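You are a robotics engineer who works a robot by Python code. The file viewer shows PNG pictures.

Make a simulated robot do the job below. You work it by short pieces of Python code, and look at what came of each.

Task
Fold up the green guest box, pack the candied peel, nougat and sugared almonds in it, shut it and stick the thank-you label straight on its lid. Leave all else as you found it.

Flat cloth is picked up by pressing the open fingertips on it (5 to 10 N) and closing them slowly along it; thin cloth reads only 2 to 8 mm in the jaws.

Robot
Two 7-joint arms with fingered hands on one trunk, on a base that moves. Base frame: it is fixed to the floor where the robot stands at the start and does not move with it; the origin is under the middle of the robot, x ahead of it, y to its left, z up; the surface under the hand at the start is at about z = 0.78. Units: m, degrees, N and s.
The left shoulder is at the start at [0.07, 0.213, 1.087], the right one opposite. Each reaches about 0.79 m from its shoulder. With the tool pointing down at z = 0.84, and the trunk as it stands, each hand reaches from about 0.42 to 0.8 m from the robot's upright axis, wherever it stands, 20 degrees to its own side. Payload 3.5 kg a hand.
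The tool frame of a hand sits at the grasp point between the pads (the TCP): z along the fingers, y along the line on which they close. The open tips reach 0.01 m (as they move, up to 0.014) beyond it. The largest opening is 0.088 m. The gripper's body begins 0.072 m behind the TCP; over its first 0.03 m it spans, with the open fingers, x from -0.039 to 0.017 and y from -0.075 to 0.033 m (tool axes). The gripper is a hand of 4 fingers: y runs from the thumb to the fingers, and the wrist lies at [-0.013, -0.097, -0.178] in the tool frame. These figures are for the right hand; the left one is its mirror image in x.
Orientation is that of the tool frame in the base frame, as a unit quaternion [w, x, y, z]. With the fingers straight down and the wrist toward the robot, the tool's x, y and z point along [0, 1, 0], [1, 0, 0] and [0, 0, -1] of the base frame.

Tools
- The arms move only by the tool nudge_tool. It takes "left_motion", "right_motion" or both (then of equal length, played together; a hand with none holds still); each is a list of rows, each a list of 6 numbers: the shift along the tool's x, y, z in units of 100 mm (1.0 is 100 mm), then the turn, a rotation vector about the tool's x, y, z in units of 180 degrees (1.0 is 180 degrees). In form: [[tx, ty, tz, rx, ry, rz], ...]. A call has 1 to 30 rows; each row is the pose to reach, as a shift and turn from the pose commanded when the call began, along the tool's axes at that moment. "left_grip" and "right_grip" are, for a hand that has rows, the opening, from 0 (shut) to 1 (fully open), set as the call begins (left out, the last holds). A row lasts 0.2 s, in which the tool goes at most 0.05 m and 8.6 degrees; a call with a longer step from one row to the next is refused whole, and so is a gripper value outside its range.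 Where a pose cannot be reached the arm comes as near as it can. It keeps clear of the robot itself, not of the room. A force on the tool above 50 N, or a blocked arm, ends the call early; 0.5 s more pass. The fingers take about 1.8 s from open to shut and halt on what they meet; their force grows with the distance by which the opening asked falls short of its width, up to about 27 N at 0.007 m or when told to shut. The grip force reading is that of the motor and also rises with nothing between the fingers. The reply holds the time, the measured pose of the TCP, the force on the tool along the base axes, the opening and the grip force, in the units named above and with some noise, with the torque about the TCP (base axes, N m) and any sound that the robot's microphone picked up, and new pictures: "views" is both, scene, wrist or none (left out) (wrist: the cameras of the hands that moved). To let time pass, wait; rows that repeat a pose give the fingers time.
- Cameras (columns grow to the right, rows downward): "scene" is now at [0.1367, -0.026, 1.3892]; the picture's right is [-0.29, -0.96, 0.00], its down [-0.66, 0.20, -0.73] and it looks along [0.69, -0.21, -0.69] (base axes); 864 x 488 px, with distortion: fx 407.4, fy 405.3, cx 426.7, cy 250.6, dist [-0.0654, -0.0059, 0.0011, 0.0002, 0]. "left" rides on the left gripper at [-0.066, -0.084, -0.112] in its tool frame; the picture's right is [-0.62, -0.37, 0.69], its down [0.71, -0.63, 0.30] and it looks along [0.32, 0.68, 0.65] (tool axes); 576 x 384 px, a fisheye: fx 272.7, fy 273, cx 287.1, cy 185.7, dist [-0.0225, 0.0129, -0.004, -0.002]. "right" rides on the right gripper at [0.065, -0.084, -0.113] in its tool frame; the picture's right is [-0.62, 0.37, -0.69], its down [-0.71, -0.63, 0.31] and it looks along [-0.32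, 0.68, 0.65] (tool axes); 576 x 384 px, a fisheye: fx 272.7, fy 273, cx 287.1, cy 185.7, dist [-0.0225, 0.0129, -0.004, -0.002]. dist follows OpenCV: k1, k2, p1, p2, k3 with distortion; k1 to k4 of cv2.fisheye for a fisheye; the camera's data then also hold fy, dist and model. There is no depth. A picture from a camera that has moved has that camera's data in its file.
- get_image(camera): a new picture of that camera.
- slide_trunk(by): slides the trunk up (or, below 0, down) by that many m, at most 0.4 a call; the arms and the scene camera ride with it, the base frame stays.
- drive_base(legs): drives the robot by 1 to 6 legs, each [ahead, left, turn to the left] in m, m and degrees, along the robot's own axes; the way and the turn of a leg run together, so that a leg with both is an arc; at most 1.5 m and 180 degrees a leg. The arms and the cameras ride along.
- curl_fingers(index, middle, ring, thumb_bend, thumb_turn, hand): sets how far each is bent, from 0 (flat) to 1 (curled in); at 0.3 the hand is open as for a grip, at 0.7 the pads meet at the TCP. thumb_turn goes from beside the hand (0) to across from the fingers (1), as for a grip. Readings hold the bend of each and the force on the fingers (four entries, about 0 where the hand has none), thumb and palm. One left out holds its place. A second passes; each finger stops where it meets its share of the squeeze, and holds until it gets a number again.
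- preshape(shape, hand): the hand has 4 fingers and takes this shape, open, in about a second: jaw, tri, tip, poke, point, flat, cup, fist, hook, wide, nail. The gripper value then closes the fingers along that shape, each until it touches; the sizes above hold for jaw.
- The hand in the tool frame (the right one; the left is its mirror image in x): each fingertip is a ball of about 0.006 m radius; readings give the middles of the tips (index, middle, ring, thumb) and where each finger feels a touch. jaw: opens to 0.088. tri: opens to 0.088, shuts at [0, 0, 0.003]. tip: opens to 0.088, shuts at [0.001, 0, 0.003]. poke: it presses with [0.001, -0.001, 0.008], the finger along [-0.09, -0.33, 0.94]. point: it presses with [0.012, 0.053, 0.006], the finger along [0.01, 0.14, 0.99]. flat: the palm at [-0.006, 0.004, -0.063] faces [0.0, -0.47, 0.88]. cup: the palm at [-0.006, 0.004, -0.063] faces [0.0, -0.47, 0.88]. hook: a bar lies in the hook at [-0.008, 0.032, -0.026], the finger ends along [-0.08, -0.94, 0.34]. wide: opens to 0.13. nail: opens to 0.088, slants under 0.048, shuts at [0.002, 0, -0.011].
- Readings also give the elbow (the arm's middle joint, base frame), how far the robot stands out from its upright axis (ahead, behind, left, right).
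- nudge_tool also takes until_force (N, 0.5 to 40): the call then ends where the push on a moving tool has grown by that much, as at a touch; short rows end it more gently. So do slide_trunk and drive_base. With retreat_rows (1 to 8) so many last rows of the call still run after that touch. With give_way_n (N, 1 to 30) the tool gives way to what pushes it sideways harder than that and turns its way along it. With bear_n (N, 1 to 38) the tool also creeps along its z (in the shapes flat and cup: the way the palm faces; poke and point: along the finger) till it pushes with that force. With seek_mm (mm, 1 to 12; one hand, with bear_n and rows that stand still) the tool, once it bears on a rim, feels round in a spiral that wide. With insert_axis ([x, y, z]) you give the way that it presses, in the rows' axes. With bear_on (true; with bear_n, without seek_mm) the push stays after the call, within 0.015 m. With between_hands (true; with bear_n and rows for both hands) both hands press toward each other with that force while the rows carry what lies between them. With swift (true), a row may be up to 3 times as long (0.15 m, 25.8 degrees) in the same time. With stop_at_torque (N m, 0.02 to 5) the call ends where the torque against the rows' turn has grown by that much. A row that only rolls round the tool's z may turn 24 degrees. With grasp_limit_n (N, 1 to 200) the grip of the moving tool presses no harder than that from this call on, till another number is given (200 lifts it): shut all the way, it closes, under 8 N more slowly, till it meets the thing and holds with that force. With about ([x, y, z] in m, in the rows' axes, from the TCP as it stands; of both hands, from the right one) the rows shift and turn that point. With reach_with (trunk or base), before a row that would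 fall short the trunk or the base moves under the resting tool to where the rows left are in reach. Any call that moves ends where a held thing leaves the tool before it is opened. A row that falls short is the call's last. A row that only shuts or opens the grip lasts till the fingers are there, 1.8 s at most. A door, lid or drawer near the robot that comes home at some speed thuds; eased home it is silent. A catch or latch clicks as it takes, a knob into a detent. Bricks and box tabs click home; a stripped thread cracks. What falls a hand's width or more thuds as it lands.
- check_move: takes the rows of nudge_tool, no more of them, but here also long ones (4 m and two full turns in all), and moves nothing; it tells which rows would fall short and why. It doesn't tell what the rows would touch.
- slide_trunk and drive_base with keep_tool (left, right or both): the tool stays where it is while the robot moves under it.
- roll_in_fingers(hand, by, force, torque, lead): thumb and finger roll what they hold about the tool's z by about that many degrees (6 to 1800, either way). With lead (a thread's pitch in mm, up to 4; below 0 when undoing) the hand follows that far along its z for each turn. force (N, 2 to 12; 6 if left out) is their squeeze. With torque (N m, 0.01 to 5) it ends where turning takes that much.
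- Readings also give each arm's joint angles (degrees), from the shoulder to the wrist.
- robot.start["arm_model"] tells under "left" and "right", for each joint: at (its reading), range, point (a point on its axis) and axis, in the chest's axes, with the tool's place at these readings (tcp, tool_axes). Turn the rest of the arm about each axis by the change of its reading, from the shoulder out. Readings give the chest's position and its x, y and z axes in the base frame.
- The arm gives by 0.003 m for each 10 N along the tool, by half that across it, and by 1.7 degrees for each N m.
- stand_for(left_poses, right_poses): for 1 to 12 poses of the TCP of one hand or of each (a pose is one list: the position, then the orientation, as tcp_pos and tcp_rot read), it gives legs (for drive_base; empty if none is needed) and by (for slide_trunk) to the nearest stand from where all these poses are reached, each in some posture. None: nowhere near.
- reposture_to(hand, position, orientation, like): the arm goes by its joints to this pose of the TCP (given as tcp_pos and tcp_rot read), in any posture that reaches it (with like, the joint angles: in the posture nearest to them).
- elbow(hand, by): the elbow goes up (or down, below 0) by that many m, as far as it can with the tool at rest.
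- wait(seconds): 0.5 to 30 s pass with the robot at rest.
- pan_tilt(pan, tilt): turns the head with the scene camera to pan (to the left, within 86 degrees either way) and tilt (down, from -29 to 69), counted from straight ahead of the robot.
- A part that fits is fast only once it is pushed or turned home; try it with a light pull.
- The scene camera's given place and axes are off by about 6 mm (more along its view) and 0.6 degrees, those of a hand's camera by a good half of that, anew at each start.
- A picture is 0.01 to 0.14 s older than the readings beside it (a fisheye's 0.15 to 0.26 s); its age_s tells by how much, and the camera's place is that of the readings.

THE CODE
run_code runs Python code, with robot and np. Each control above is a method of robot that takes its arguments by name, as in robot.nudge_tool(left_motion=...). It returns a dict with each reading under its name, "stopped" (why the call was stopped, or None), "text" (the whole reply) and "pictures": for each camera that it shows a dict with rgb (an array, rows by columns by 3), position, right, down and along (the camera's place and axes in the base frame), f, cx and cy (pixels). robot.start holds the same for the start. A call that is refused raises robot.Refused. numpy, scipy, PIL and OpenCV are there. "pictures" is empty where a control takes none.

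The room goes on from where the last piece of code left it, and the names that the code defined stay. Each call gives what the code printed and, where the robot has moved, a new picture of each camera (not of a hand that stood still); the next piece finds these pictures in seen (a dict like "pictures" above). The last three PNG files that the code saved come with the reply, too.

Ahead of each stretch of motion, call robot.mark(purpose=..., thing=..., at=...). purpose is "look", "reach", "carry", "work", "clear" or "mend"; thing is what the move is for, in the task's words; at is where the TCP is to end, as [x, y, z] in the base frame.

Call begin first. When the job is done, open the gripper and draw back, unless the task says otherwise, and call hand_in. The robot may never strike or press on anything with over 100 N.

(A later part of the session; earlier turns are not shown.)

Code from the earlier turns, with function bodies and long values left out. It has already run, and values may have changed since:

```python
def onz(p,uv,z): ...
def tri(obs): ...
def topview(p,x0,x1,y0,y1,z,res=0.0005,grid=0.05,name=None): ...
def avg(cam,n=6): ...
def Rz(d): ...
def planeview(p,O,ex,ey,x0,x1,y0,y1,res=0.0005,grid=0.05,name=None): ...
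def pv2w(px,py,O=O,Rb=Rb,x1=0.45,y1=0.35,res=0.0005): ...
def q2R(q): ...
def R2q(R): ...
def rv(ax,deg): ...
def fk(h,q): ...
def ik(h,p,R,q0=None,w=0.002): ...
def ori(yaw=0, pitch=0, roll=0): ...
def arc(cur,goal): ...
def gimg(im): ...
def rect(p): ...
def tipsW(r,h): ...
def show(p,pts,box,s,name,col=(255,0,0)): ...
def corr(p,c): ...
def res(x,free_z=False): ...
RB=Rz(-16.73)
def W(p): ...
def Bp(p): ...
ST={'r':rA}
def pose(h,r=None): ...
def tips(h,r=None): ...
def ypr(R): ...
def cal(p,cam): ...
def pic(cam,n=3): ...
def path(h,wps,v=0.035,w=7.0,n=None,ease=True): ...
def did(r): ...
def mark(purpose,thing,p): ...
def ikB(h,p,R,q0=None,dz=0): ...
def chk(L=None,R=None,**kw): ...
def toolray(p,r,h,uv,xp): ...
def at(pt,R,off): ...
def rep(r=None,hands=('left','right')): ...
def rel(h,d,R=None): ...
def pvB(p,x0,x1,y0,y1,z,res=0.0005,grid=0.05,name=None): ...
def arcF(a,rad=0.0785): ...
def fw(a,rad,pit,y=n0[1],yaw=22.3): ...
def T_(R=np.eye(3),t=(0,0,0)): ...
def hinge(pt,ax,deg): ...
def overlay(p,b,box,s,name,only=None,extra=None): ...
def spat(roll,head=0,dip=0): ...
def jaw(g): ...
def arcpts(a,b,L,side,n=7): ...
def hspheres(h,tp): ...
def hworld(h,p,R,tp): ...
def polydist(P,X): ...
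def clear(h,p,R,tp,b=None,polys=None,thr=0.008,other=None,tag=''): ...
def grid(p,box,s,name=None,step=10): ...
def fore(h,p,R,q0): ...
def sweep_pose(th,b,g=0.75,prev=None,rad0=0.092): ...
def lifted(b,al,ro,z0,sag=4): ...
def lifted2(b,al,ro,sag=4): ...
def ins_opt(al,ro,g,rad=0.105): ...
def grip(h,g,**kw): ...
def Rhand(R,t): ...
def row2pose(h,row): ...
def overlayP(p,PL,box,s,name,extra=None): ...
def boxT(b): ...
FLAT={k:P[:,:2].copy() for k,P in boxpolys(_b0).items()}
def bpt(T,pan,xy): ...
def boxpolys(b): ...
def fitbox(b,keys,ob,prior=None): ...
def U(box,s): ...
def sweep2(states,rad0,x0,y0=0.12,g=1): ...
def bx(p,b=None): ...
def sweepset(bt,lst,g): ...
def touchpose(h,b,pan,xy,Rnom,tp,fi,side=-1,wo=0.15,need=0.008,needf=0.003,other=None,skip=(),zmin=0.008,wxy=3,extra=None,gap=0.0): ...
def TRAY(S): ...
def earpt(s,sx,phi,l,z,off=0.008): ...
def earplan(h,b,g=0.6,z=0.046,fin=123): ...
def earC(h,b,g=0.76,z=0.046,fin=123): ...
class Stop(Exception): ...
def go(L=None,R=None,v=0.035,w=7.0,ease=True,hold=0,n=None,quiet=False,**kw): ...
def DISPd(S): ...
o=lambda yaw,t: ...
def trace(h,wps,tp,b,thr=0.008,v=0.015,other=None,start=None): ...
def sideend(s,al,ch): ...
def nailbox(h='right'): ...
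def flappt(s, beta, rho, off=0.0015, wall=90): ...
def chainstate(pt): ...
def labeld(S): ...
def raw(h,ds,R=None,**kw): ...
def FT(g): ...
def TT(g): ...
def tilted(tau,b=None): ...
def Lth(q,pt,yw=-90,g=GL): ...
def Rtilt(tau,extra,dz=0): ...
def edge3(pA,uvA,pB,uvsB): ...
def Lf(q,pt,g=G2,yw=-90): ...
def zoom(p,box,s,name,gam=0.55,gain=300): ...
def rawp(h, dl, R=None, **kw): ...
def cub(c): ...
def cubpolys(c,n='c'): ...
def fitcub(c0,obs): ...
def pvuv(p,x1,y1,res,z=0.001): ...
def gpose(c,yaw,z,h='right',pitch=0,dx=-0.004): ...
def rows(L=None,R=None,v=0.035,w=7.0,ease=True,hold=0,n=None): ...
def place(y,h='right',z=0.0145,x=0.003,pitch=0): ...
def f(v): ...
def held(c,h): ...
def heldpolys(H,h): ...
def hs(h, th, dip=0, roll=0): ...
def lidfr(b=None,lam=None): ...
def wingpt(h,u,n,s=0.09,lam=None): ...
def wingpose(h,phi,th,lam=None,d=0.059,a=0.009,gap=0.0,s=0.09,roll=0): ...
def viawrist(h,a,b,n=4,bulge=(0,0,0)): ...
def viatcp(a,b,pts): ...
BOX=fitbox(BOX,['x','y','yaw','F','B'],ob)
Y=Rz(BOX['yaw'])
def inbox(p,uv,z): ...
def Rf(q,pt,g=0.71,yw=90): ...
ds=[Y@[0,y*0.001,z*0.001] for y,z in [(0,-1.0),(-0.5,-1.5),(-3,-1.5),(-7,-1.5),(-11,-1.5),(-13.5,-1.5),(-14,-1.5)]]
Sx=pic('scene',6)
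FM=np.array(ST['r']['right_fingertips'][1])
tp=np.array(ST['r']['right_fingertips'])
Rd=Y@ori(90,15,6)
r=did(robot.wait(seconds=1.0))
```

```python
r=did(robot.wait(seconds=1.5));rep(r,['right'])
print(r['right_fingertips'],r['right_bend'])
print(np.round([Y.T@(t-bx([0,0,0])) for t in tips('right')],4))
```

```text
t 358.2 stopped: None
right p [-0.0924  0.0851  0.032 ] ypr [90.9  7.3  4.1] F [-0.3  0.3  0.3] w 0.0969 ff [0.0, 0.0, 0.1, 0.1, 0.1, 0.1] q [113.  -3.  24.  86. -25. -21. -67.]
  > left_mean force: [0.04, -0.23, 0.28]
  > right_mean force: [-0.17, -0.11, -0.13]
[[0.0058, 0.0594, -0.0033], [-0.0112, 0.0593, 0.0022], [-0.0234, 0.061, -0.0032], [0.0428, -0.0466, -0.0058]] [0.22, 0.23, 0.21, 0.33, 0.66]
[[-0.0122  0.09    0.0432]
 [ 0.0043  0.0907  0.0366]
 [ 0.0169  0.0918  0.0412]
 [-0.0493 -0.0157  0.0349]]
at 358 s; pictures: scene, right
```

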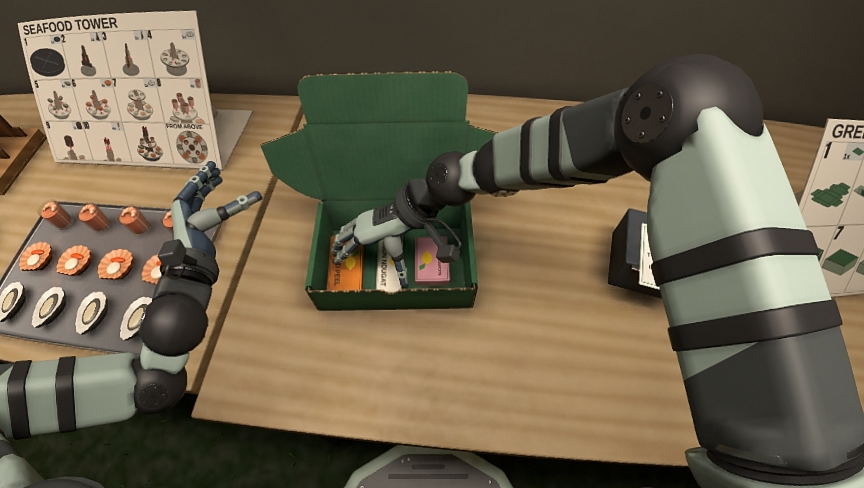

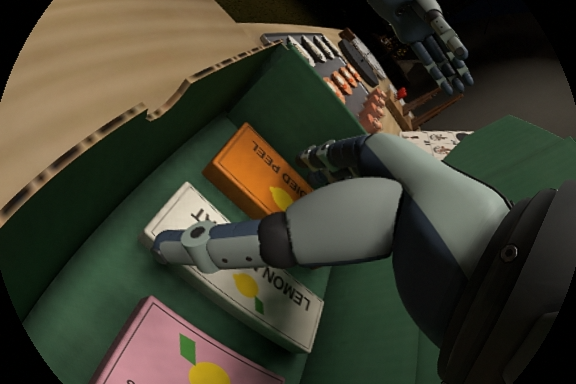

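```python
r=did(robot.curl_fingers(thumb_bend=0.9,thumb_turn=0.6,hand='right'))
print(r['right_fingertips'],r['right_bend'])
FM=np.array(r['right_fingertips'][1])
r=go(R=[at(bx([0.003,0.097,0.036]),Rd,FM)],n=7)
print(r['right_fingertips'],r['right_bend'])
print(np.round([Y.T@(t-bx([0,0,0])) for t in tips('right')],4))
```

```text
[[0.0058, 0.0594, -0.0033], [-0.0112, 0.0593, 0.0022], [-0.0234, 0.061, -0.0032], [0.0405, -0.0072, -0.0046]] [0.22, 0.23, 0.21, 0.74, 0.67]
t 361.4 stopped: None
right p [-0.0934  0.0939  0.0235] ypr [90.9 15.1  6.2] F [ 0.3  0.1 -0.5] w 0.0347 ff [0.1, 0.0, 0.0, 0.1, 0.0, 0.0] q [106.   0.  26.  82. -30. -22. -69.]
[[0.0058, 0.0594, -0.0033], [-0.0112, 0.0593, 0.0022], [-0.0234, 0.061, -0.0032], [0.0319, 0.0216, -0.0216]] [0.22, 0.23, 0.21, 0.95, 0.36]
[[-0.013   0.0967  0.0427]
 [ 0.0034  0.0984  0.0356]
 [ 0.0161  0.099   0.04  ]
 [-0.037   0.0548  0.0532]]
at 361 s; pictures: scene, right
```

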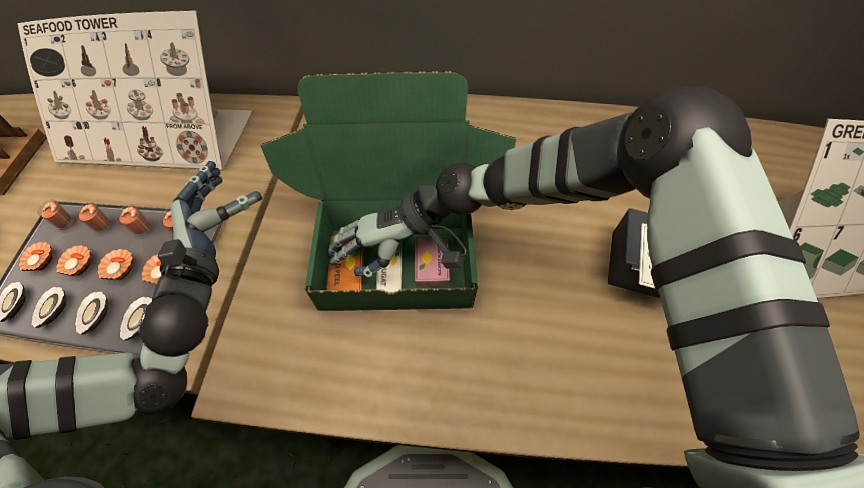

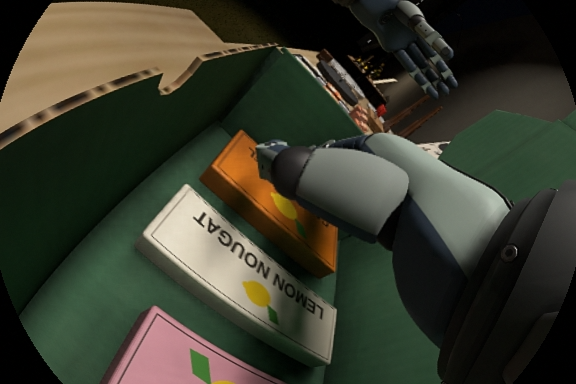

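```python
r=go(R=[at(bx([0.003,0.097,0.017]),Rd,FM)],v=0.003,ease=False,until_force=2.0)
print(np.round([Y.T@(t-bx([0,0,0])) for t in tips('right')],4),r['right_fingertips'][1])
ds=[Y@[0,y*0.001,z*0.001] for y,z in [(0,-1.0),(-0.5,-1.5),(-3,-1.5),(-7,-1.5),(-11,-1.5),(-13.5,-1.5),(-14,-1.5)]]
r=raw('right',ds);print(r['right_fingertips'][1])
Sx=pic('scene',6);overlayP(Sx,boxpolys(BOX),(295,185,485,320),6,'s.png')
```

```text
t 363.4 stopped: stopped in row 7 (right hand): the force on the tool changed by as much as was asked; the commanded pose now lies on the row's line, as far along as the tool got
right p [-0.0932  0.0921  0.0089] ypr [90.9 15.2  6.2] F [-0.3 -0.3  1. ] w 0.0402 ff [0.0, 1.2, 0.1, 0.0, 0.1, 0.0] q [104.  -0.  25.  80. -31. -22. -70.]
  > right_touch: [-, [-0.0107, 0.0603, 0.0061], -, -]
[[-0.0127  0.0948  0.0282]
 [ 0.0023  0.0985  0.0233]
 [ 0.0163  0.0972  0.0255]
 [-0.0448  0.0506  0.0403]] [-0.0098, 0.0617, 0.0008]
t 365.4 stopped: None
right p [-0.0933  0.0789  0.0078] ypr [90.9 15.4  6.2] F [0.2 1.2 2.1] w 0.042 ff [0.0, 2.0, 0.2, 0.0, 0.1, 0.0] q [104.   1.  24.  82. -32. -22. -71.]
  > right_touch: [-, [-0.0111, 0.0624, 0.0052], -, -]
[-0.0118, 0.0642, 0.0]
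at 365 s; pictures: scene, right, s.png
```

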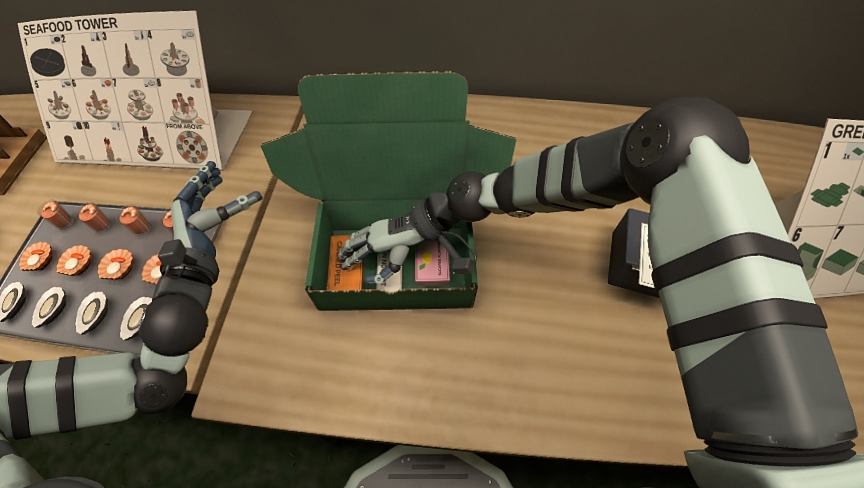

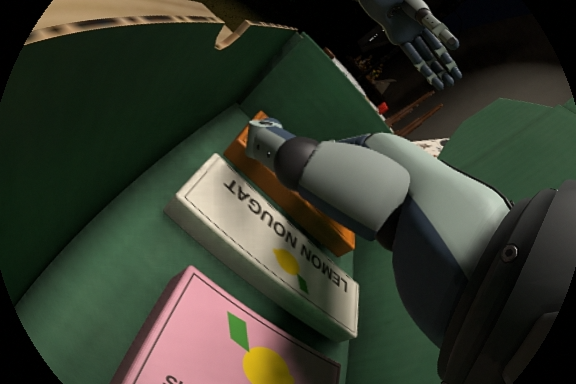

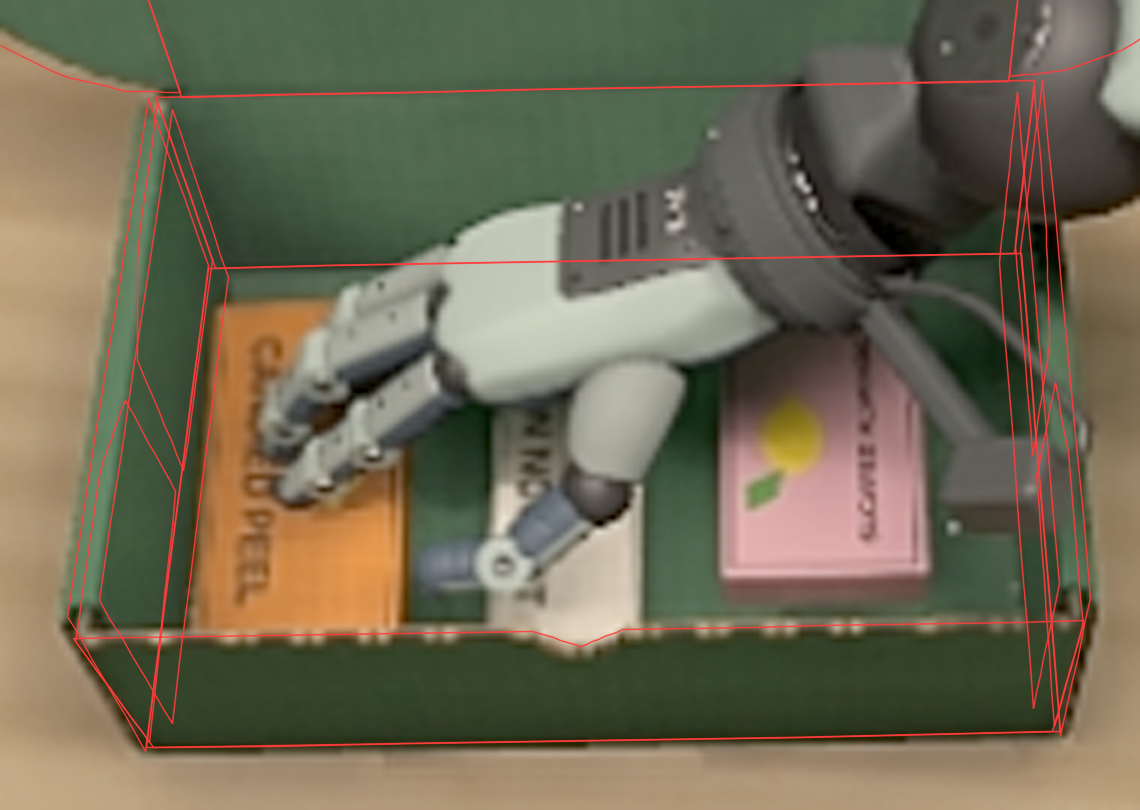

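```python
ds=[Y@[0,y*0.001,z*0.001] for y,z in [(3,1.5),(7,1.5),(8,-1),(7,-3.5),(5.5,-5),(4,-5.5),(4,-5.5),(4,-5.5)]]
r=raw('right',ds);print(r['right_fingertips'],Y.T@(np.array(r['right_mean force'])@RB))
ds=[Y@[0,y*0.001,z*0.001] for y,z in [(-1.5,0),(-4,0),(-7,0),(-10,0),(-12,0),(-12,0),(-12,0)]]
r=raw('right',ds);print(r['right_fingertips'],Y.T@(np.array(r['right_mean force'])@RB))
Sx=pic('scene',6);overlayP(Sx,boxpolys(BOX),(295,185,485,320),6,'s.png')
```

```text
t 367.4 stopped: None
right p [-0.0925  0.0844  0.0057] ypr [91.2 16.1  5.8] F [-0.6  0.9  4.1] w 0.0406 ff [0.0, 2.9, 2.0, 0.0, 0.0, 0.0] q [103.   1.  24.  80. -32. -22. -72.]
  > left_mean force: [-0.03, 0.0, -0.26]
  > right_mean force: [0.1, 0.31, 4.83]
  > right_touch: [-, [-0.0126, 0.0634, 0.0037], [-0.0247, 0.0589, 0.0002], -]
[[0.0058, 0.0594, -0.0033], [-0.0109, 0.0644, -0.0007], [-0.0234, 0.061, -0.0032], [0.0398, 0.0253, -0.0294]] [0.0126 0.3255 4.83  ]
t 369.2 stopped: None
right p [-0.091   0.0714  0.005 ] ypr [91.3 15.9  5.8] F [0.6 1.6 3.3] w 0.0399 ff [0.1, 1.3, 2.4, 0.0, 0.0, 0.0] q [104.   2.  23.  81. -33. -23. -72.]
  > left_mean force: [-0.32, -0.37, -0.14]
  > right_mean force: [0.6, 1.62, 3.68]
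  > right_touch: [-, [-0.0121, 0.0662, 0.0043], [-0.0246, 0.0582, 0.0], -]
[[0.0058, 0.0594, -0.0033], [-0.0107, 0.0669, -0.0011], [-0.0234, 0.061, -0.0032], [0.0388, 0.0255, -0.0305]] [0.1406 1.7218 3.68  ]
at 369 s; pictures: scene, right, s.png
```

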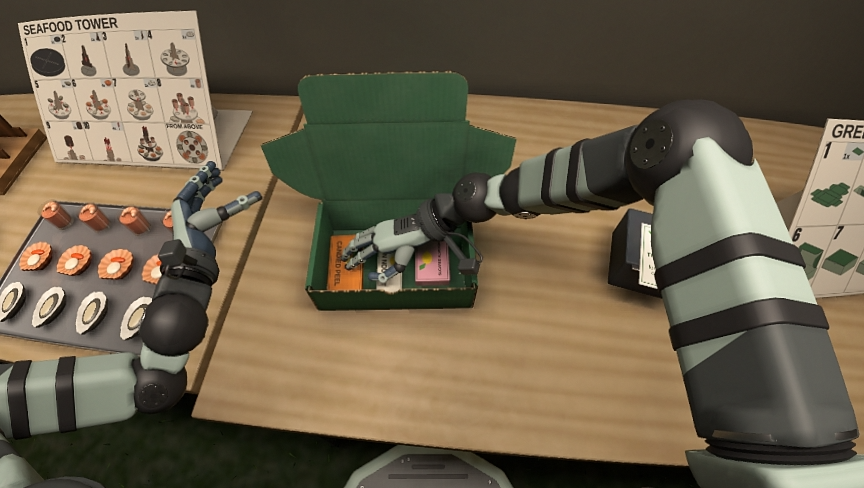

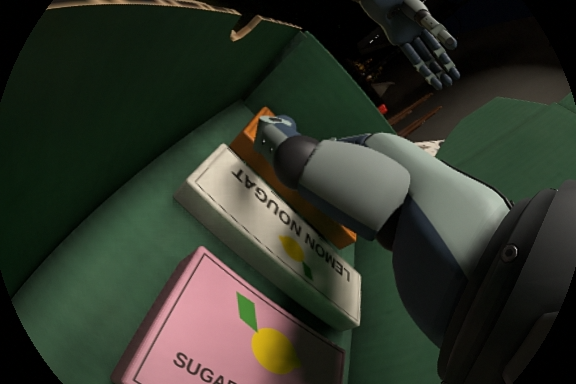

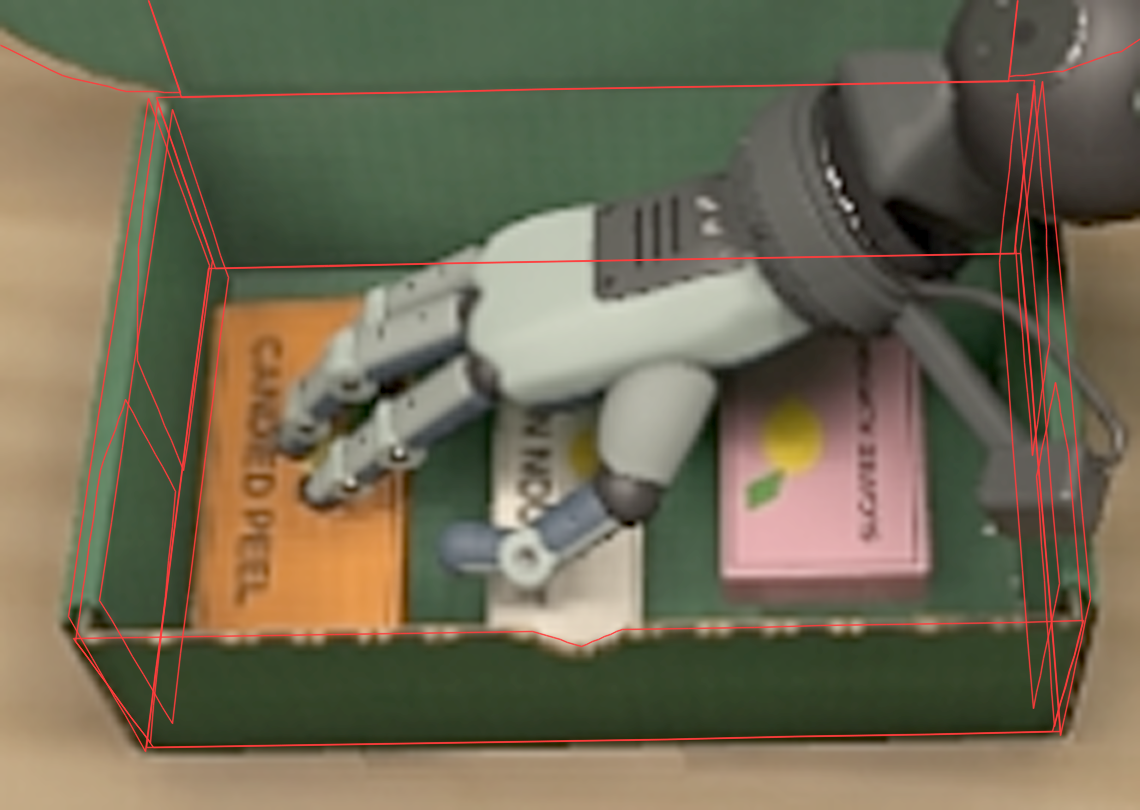

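```python
def Rth(q,yw,pt,g=0.9): return at(bx(q),Y@ori(yw,pt),TT(g))
hover=Rth([-0.0635,0.062,0.105],25,12)
A=[rel('right',[0,0.002,0.04]),(bx([-0.01,0.025,0.10]),Y@ori(80,14,3)),(bx([-0.015,0.05,0.12]),Y@ori(50,12)),hover]
trace('right',A,jaw(0.9),BOX,thr=0.015)
chk(R=A,v=0.05,w=8)
chk(R=A+[Rth([-0.0635,0.062,0.012],25,12),Rth([-0.047,0.052,0.012],25,12)],v=0.05,w=8)
for q in ([-0.0635,0.062,0.05],[-0.0635,0.062,0.012],[-0.047,0.052,0.012]):
    for yw in (10,25): clear('right',*Rth(q,yw,12),jaw(0.9),BOX,thr=0.015,tag=str(yw))
```

```text
0.25 right thbT-base -7, thbT-table -7, cam-iR 13, midT-base 14
0.50 right thbT-base 1, thbT-table 3
0.75 right thbT-base 11, thbT-table 13
1.00 right j6-wR 15
1.25 right 
1.50 right 
1.75 right 
2.00 right 
2.25 right 
2.50 right 
2.75 right 
3.00 right 
3.25 right 
3.50 right 
3.75 right 
4.00 right 
every row is in reach
every row is in reach
10 right thb-F 6, thbT-F 6
25 right idxT-iL -0, thb-F 6, thbT-F 7, idxT-eBL 7, idxT-sL 7, idx-iL 7, midT-iL 12, idx-sL 12
10 right thb-F 1, thbT-base 3, thbT-F 3, thbT-table 5
25 right idxT-iL -0, idx-iL 1, thb-F 2, thbT-base 3, thbT-F 3, idxT-eBL 5, thbT-table 5, idx-eBL 6, idxT-sL 7
10 right thbT-base 3, thbT-table 5
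25 right thbT-base 3, thbT-table 5, idxT-iL 10, idx-iL 11, idxT-eBL 15
at 369 s; pictures: scene
```

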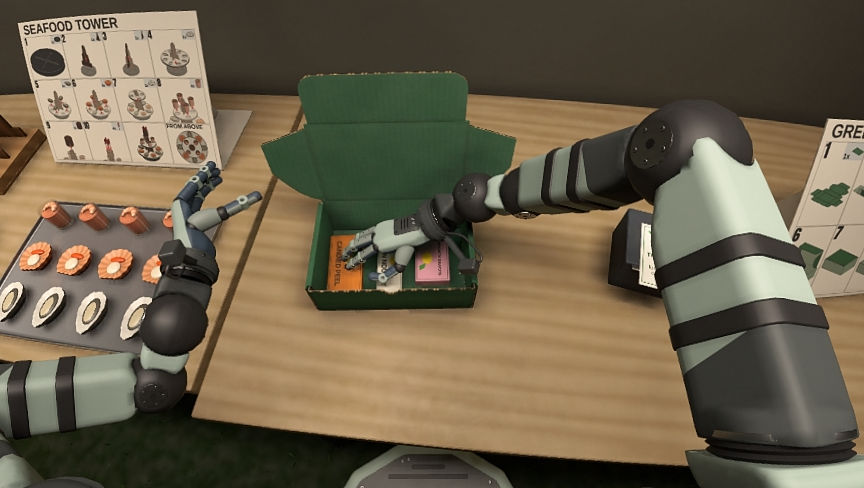

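```python
hover=Rth([-0.0625,0.063,0.07],12,11)
A=[(bx([-0.01,0.025,0.10]),Y@ori(72,13,2)),(bx([-0.015,0.05,0.11]),Y@ori(40,11)),Rth([-0.06,0.062,0.095],16,11),hover]
first=rel('right',[0,0.002,0.045])
chk(R=[first]+A+[Rth([-0.0625,0.063,0.0135],12,11),Rth([-0.047,0.052,0.0135],12,11)],v=0.05,w=8)
trace('right',A,jaw(0.9),BOX,thr=0.012,start=first)
```

```text
every row is in reach
0.25 right 
0.50 right 
0.75 right 
1.00 right 
1.25 right 
1.50 right 
1.75 right 
2.00 right 
2.25 right 
2.50 right 
2.75 right 
3.00 right 
3.25 right 
3.50 right 
3.75 right thbT-F 12
4.00 right thbT-F 9
at 369 s; pictures: scene
```

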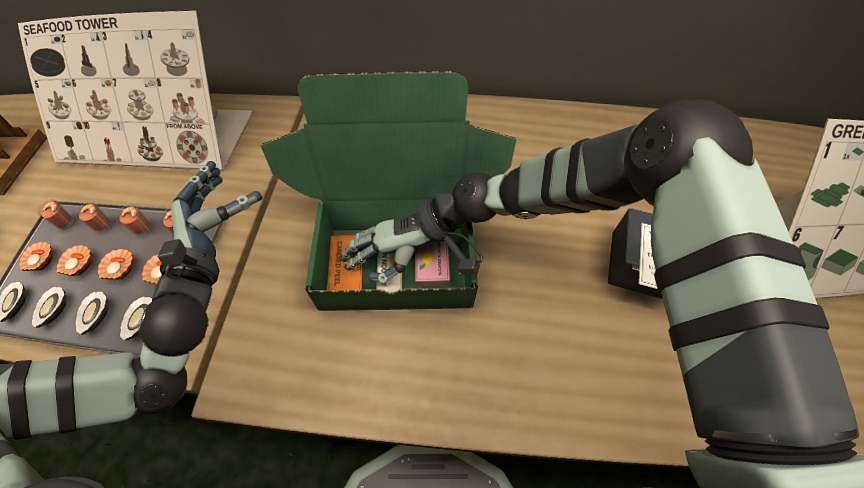

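```python
mark('mend','candied peel (push its front end off the wall)',Rth([-0.047,0.052,0.0135],12,11)[0])
r=go(R=[first],v=0.02)
r=go(R=A,v=0.02,w=6,right_grip=0.9,grasp_limit_n=200)
print(r['right_fingertips'],r['right_shape'])
print(np.round([Y.T@(t-bx([0,0,0])) for t in tips('right')],4))
Rx=pic('right',6);grid(Rx,(60,60,380,340),3.6,'r.png');overlayP(Rx,boxpolys(BOX),(60,60,380,340),3.6,'r2.png')
```

```text
t 370.3 stopped: None
right p [-0.0935  0.0728  0.0474] ypr [91.2 15.5  6. ] F [-0.2  0.1  0.1] w 0.04 ff [0.1, 0.0, 0.0, 0.0, 0.0, 0.0] q [111.   3.  24.  86. -32. -24. -69.]
t 374.9 stopped: None
right p [-0.1043  0.1263  0.0798] ypr [13.1 10.9 -0.1] F [ 0.   0.5 -0.1] w 0.0779 ff [0.1, 0.1, 0.0, 0.1, 0.1, 0.0] q [114. -16.  65. 101.  67.  29.  16.]
[[0.0051, 0.0453, 0.0024], [-0.0091, 0.0442, 0.0035], [-0.0225, 0.0462, 0.0007], [-0.0008, -0.0468, 0.0017]] jaw
[[ 0.0249  0.0873  0.086 ]
 [ 0.027   0.0732  0.0847]
 [ 0.0312  0.0604  0.0879]
 [-0.0624  0.0627  0.0693]]
at 375 s; pictures: scene, right, r.png, r2.png
```

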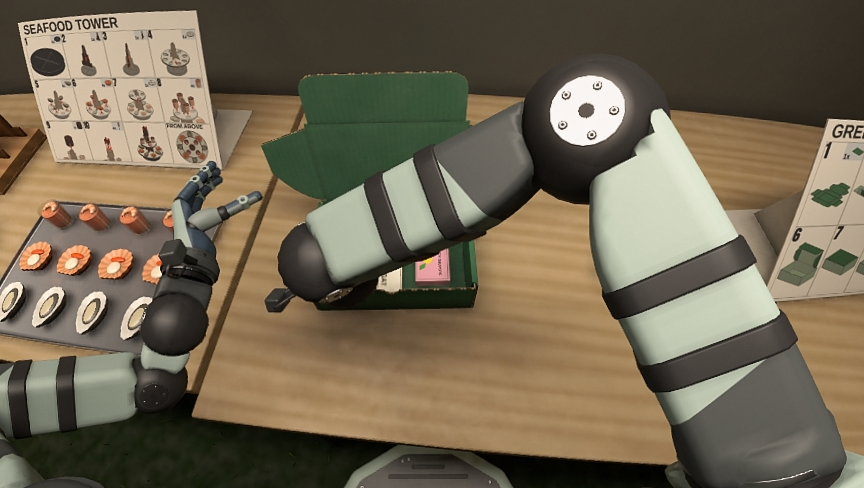

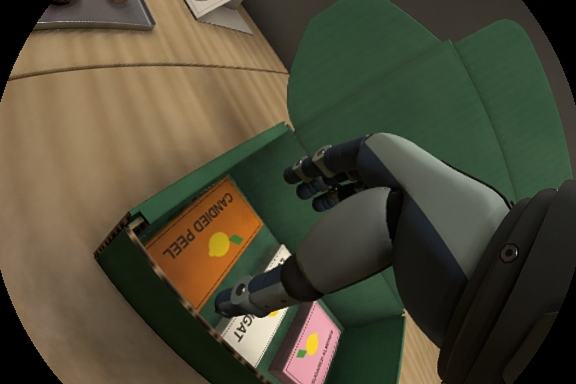

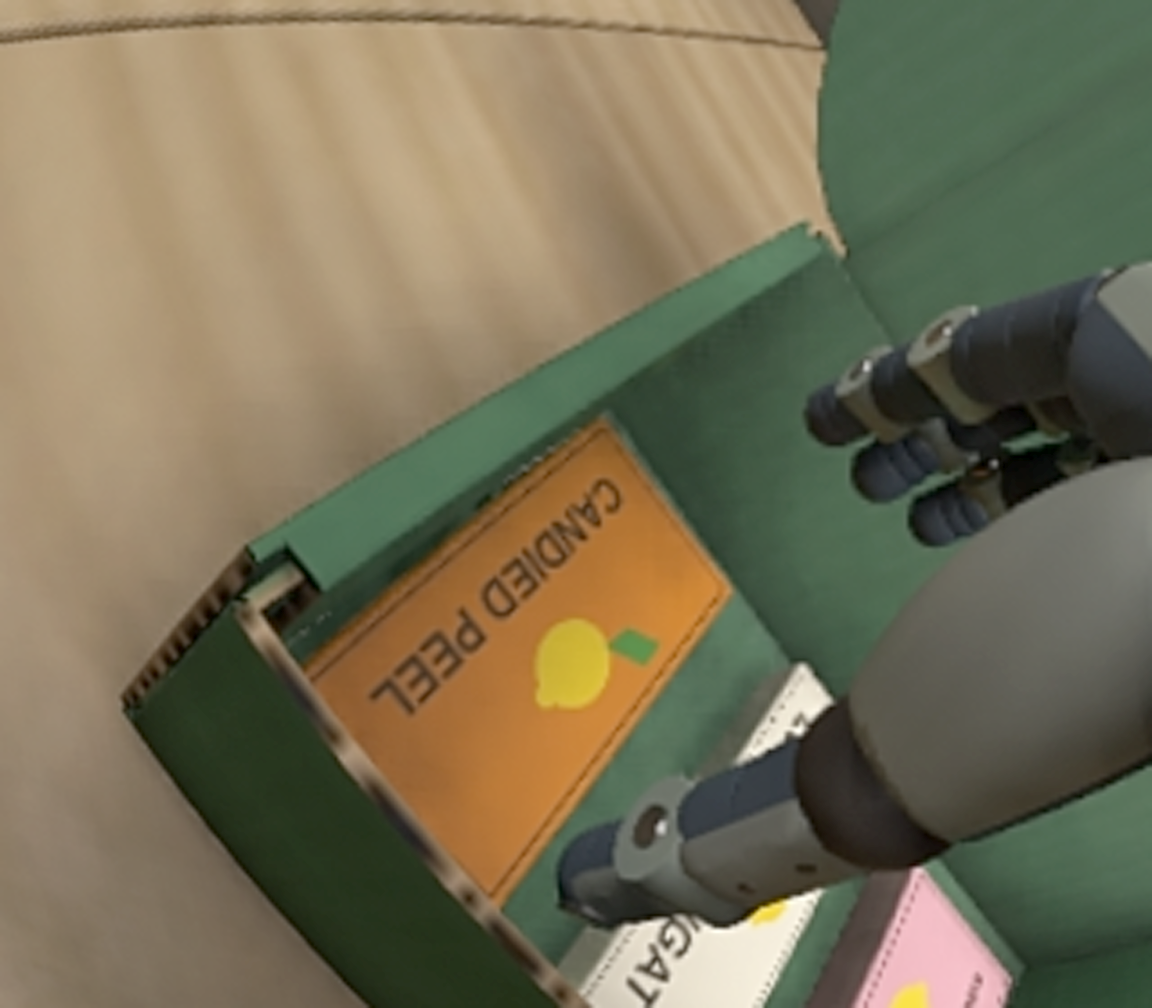

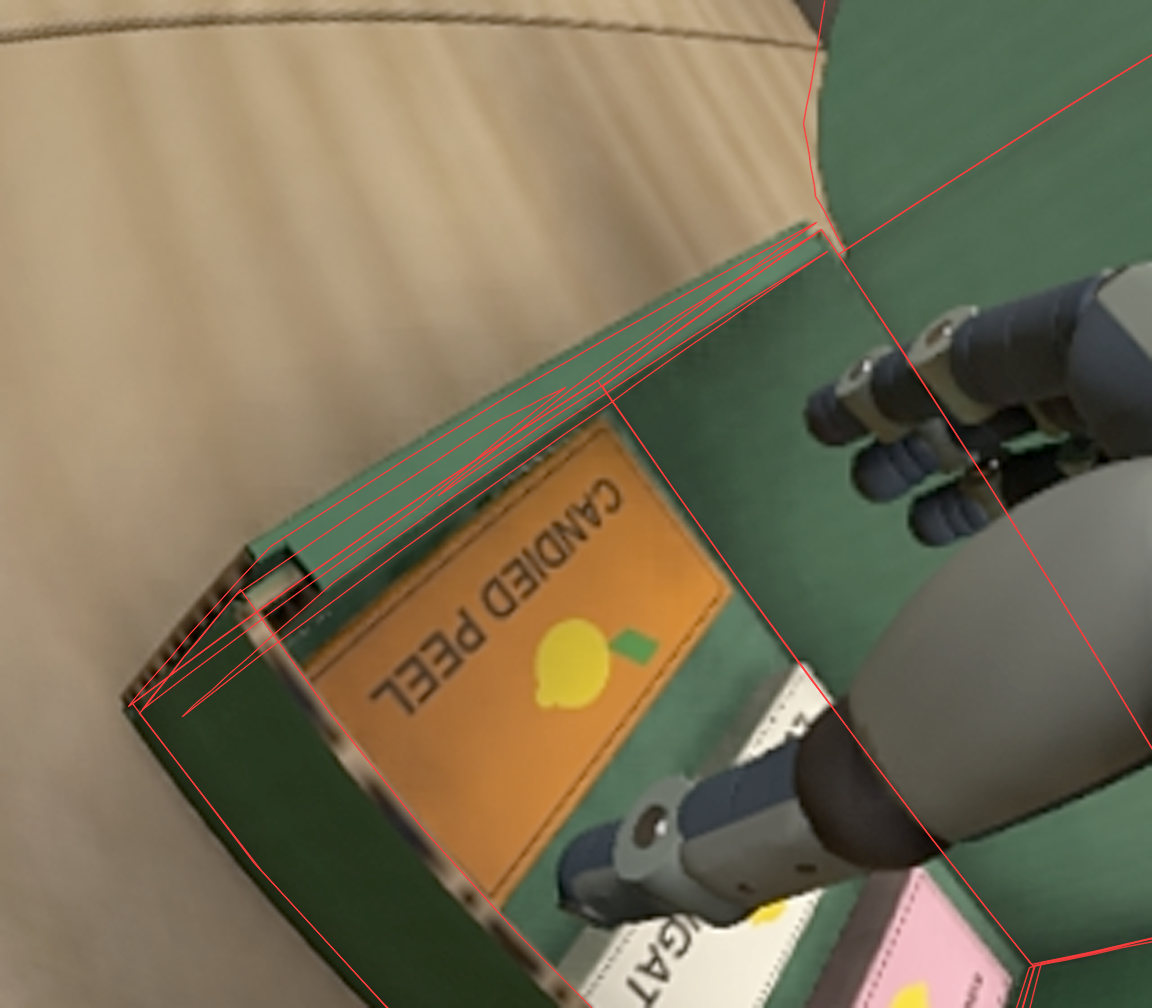

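```python
print(FLAT['wL'],FLAT['tuck'],FLAT['lid'])
ps=pic('scene');pl=pic('left');pr=pic('right')
zoom(ps,(200,0,700,400),2,'s.png',gam=0.8,gain=270)
zoom(pl,(0,0,576,384),2,'l.png',gam=0.8,gain=270)
zoom(pr,(0,0,576,384),2,'r.png',gam=0.8,gain=270)
rep()
```

```text
[[0.158 0.111]
 [0.16  0.125]
 [0.168 0.14 ]
 [0.19  0.16 ]
 [0.22  0.179]
 [0.274 0.179]
 [0.298 0.111]] [[ 0.306 -0.105]
 [ 0.362 -0.105]
 [ 0.373 -0.1  ]
 [ 0.378 -0.089]
 [ 0.378  0.089]
 [ 0.373  0.1  ]
 [ 0.362  0.105]
 [ 0.306  0.105]] [[ 0.156 -0.111]
 [ 0.306 -0.111]
 [ 0.306  0.111]
 [ 0.156  0.111]]
t 374.9 stopped: None
left p [-0.0549  0.2672  0.1806] ypr [ 55.1   0.1 -89.9] F [ 0.3  0.1 -0.9] w 0.0805 ff [0.1, 0.0, 0.0, 0.1, 0.0, 0.0] q [ 64.  72.  65. 133. -74.  38. -52.]
right p [-0.1043  0.1263  0.0798] ypr [13.1 10.9 -0.1] F [ 0.   0.5 -0.1] w 0.0779 ff [0.1, 0.1, 0.0, 0.1, 0.1, 0.0] q [114. -16.  65. 101.  67.  29.  16.]
at 375 s; pictures: s.png, l.png, r.png
```

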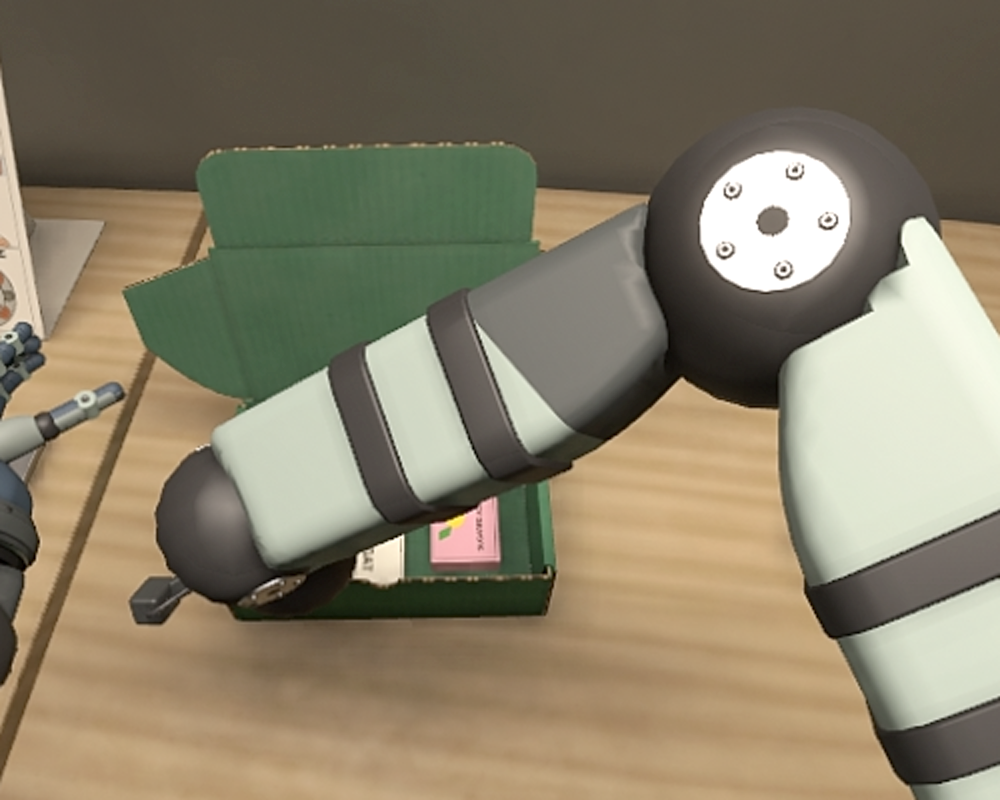

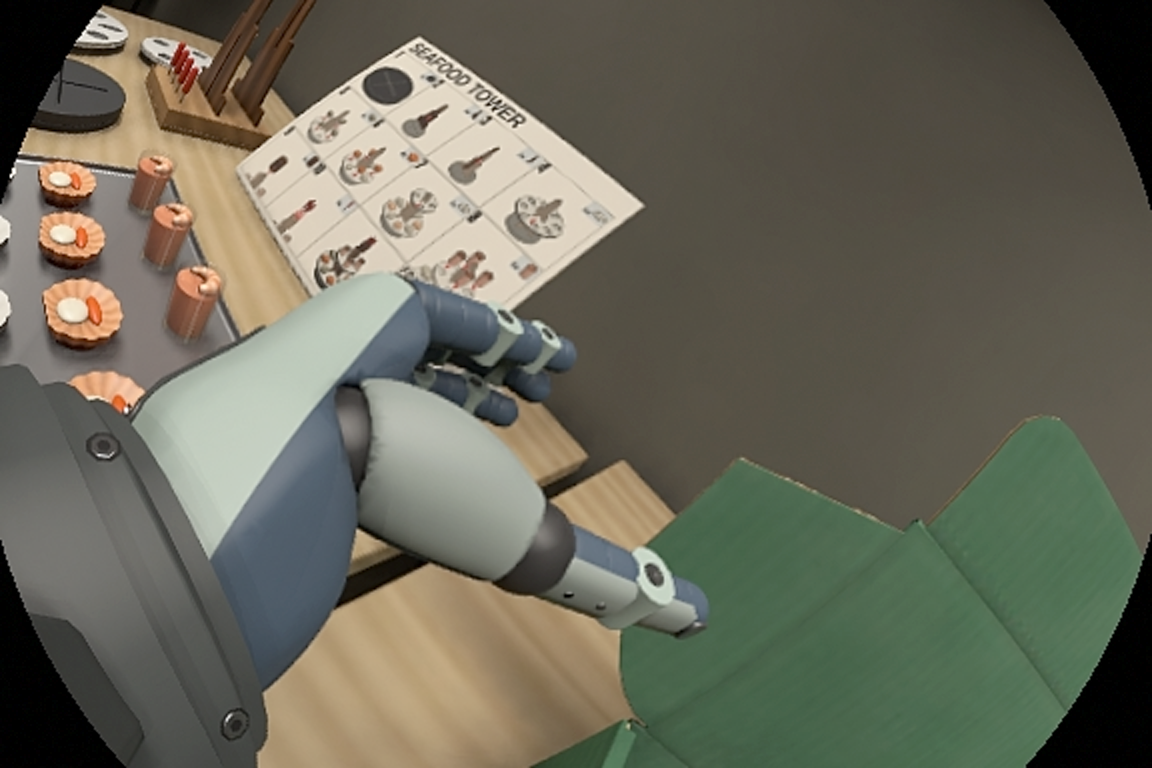

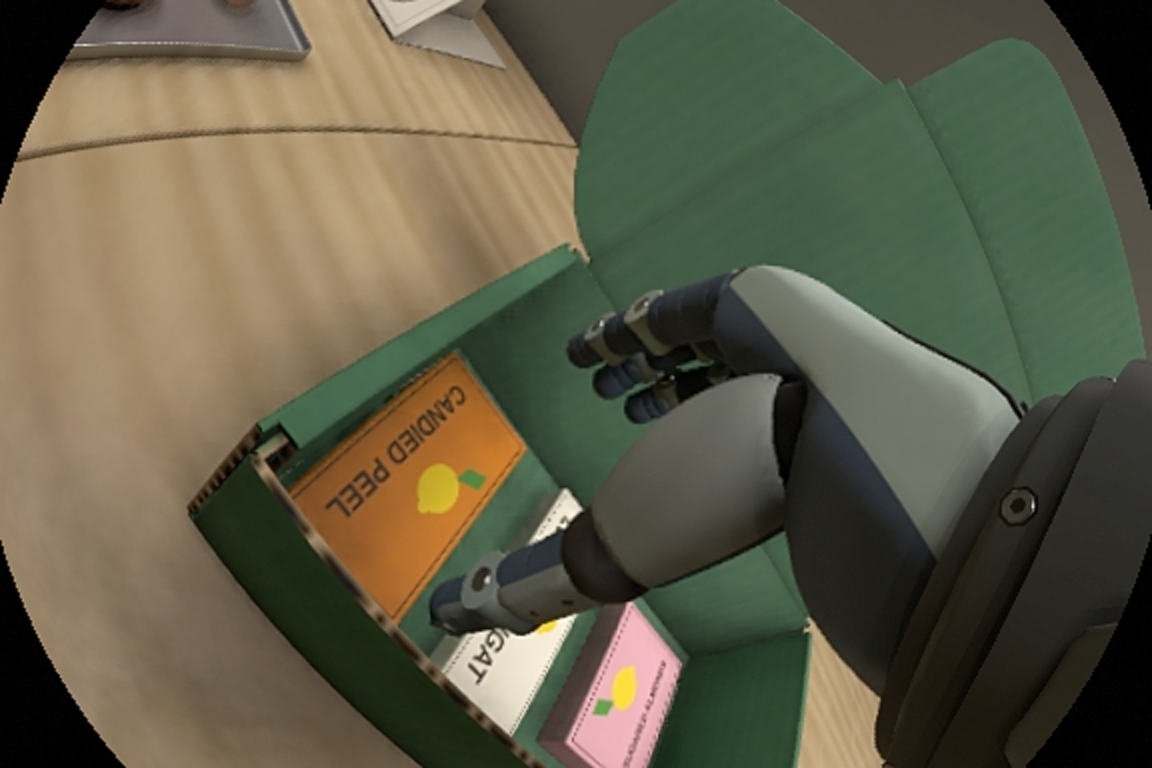

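```python
a=Rth([-0.0625,0.063,0.0135],12,11)
try:
    r=go(R=[a],v=0.012,until_force=2.5,views='wrist')
except Stop as e: print('STOP',e)
print((Y.T@(tips('right')-bx([0,0,0])).T).T.round(4))
pr=pic('right');zoom(pr,(60,100,400,384),3,'r.png',gam=0.7,gain=280)
```

```text
t 377.6 stopped: None
right p [-0.104   0.1257  0.0248] ypr [13.3 10.8 -0.2] F [0.5 0.  0.4] w 0.0779 ff [0.0, 0.1, 0.0, 0.0, 0.2, 0.0] q [105. -18.  61.  97.  66.  37.  14.]
[[ 0.0252  0.0868  0.0309]
 [ 0.0273  0.0727  0.0297]
 [ 0.0315  0.0599  0.0329]
 [-0.0621  0.0619  0.0144]]
at 378 s; pictures: scene, right, r.png
```

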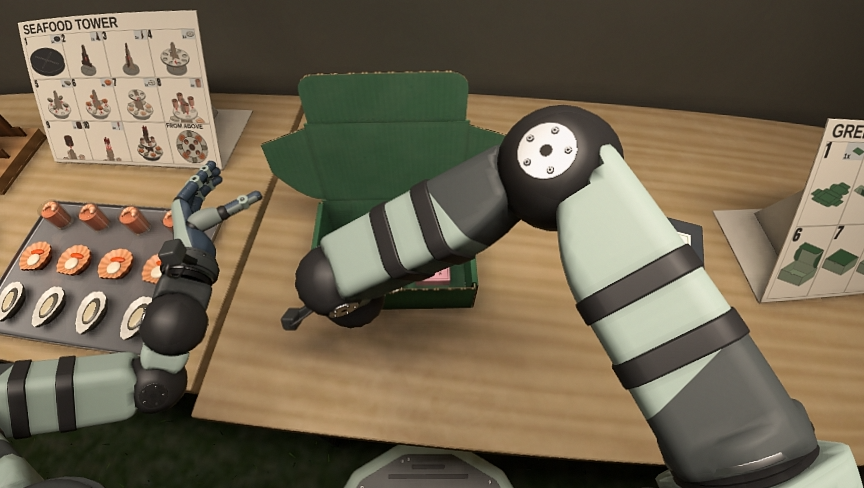

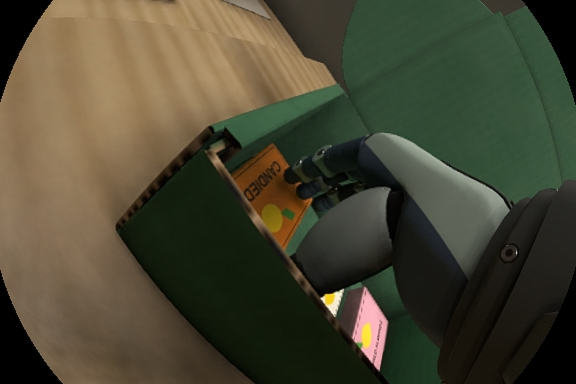

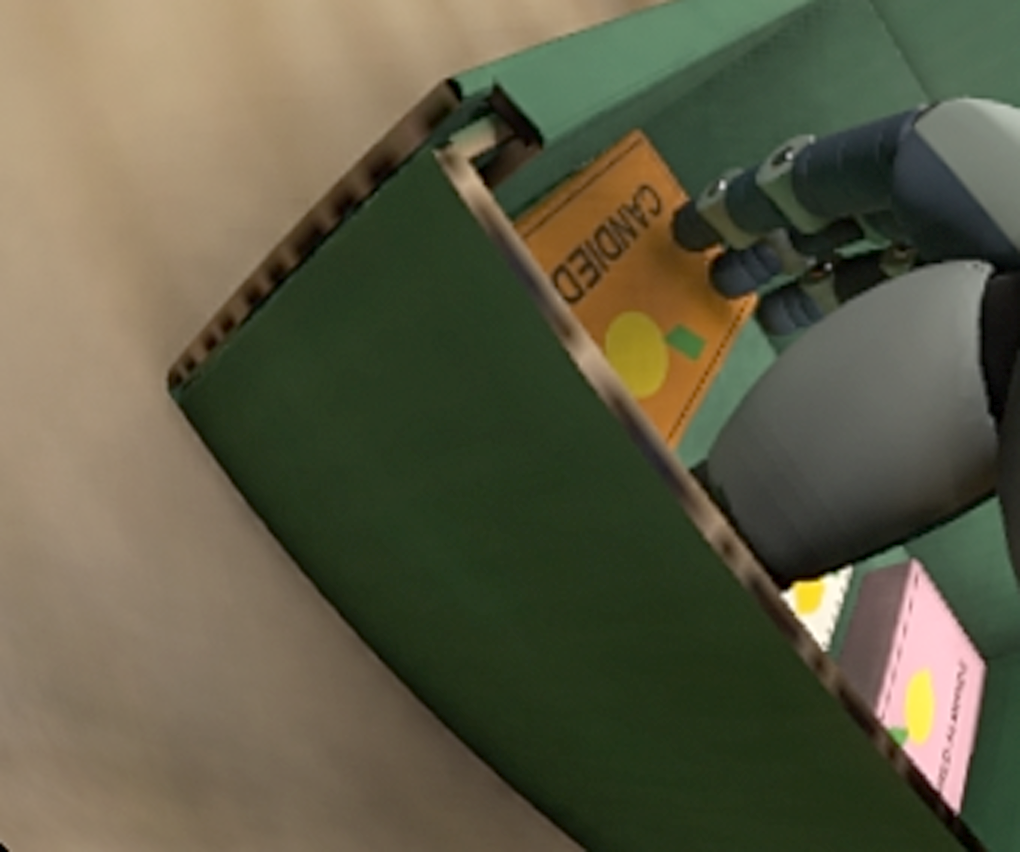

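```python
def corners_peel(p):
    pass
a=Rth([-0.060,0.0615,0.012],12,11);b=Rth([-0.047,0.052,0.012],12,11)
try:
    r=go(R=[a,b],v=0.003,until_force=2.5,ease=False)
except Stop as e: print('STOP',e)
print((Y.T@(tips('right')-bx([0,0,0])).T).T.round(4))
pr2=pic('right');zoom(pr2,(60,100,400,384),3,'r.png',gam=0.7,gain=280)
```

```text
t 379.3 stopped: None
right p [-0.0906  0.1138  0.0234] ypr [13.1 11.4  0.2] F [-0.4 -0.1 -0.5] w 0.0779 ff [0.0, 0.0, 0.0, 0.1, 0.2, 0.1] q [105. -15.  60.  98.  62.  38.  11.]
[[ 0.0383  0.0746  0.03  ]
 [ 0.0404  0.0605  0.0286]
 [ 0.0446  0.0477  0.0317]
 [-0.0489  0.0499  0.0125]]
at 379 s; pictures: scene, right, r.png
```

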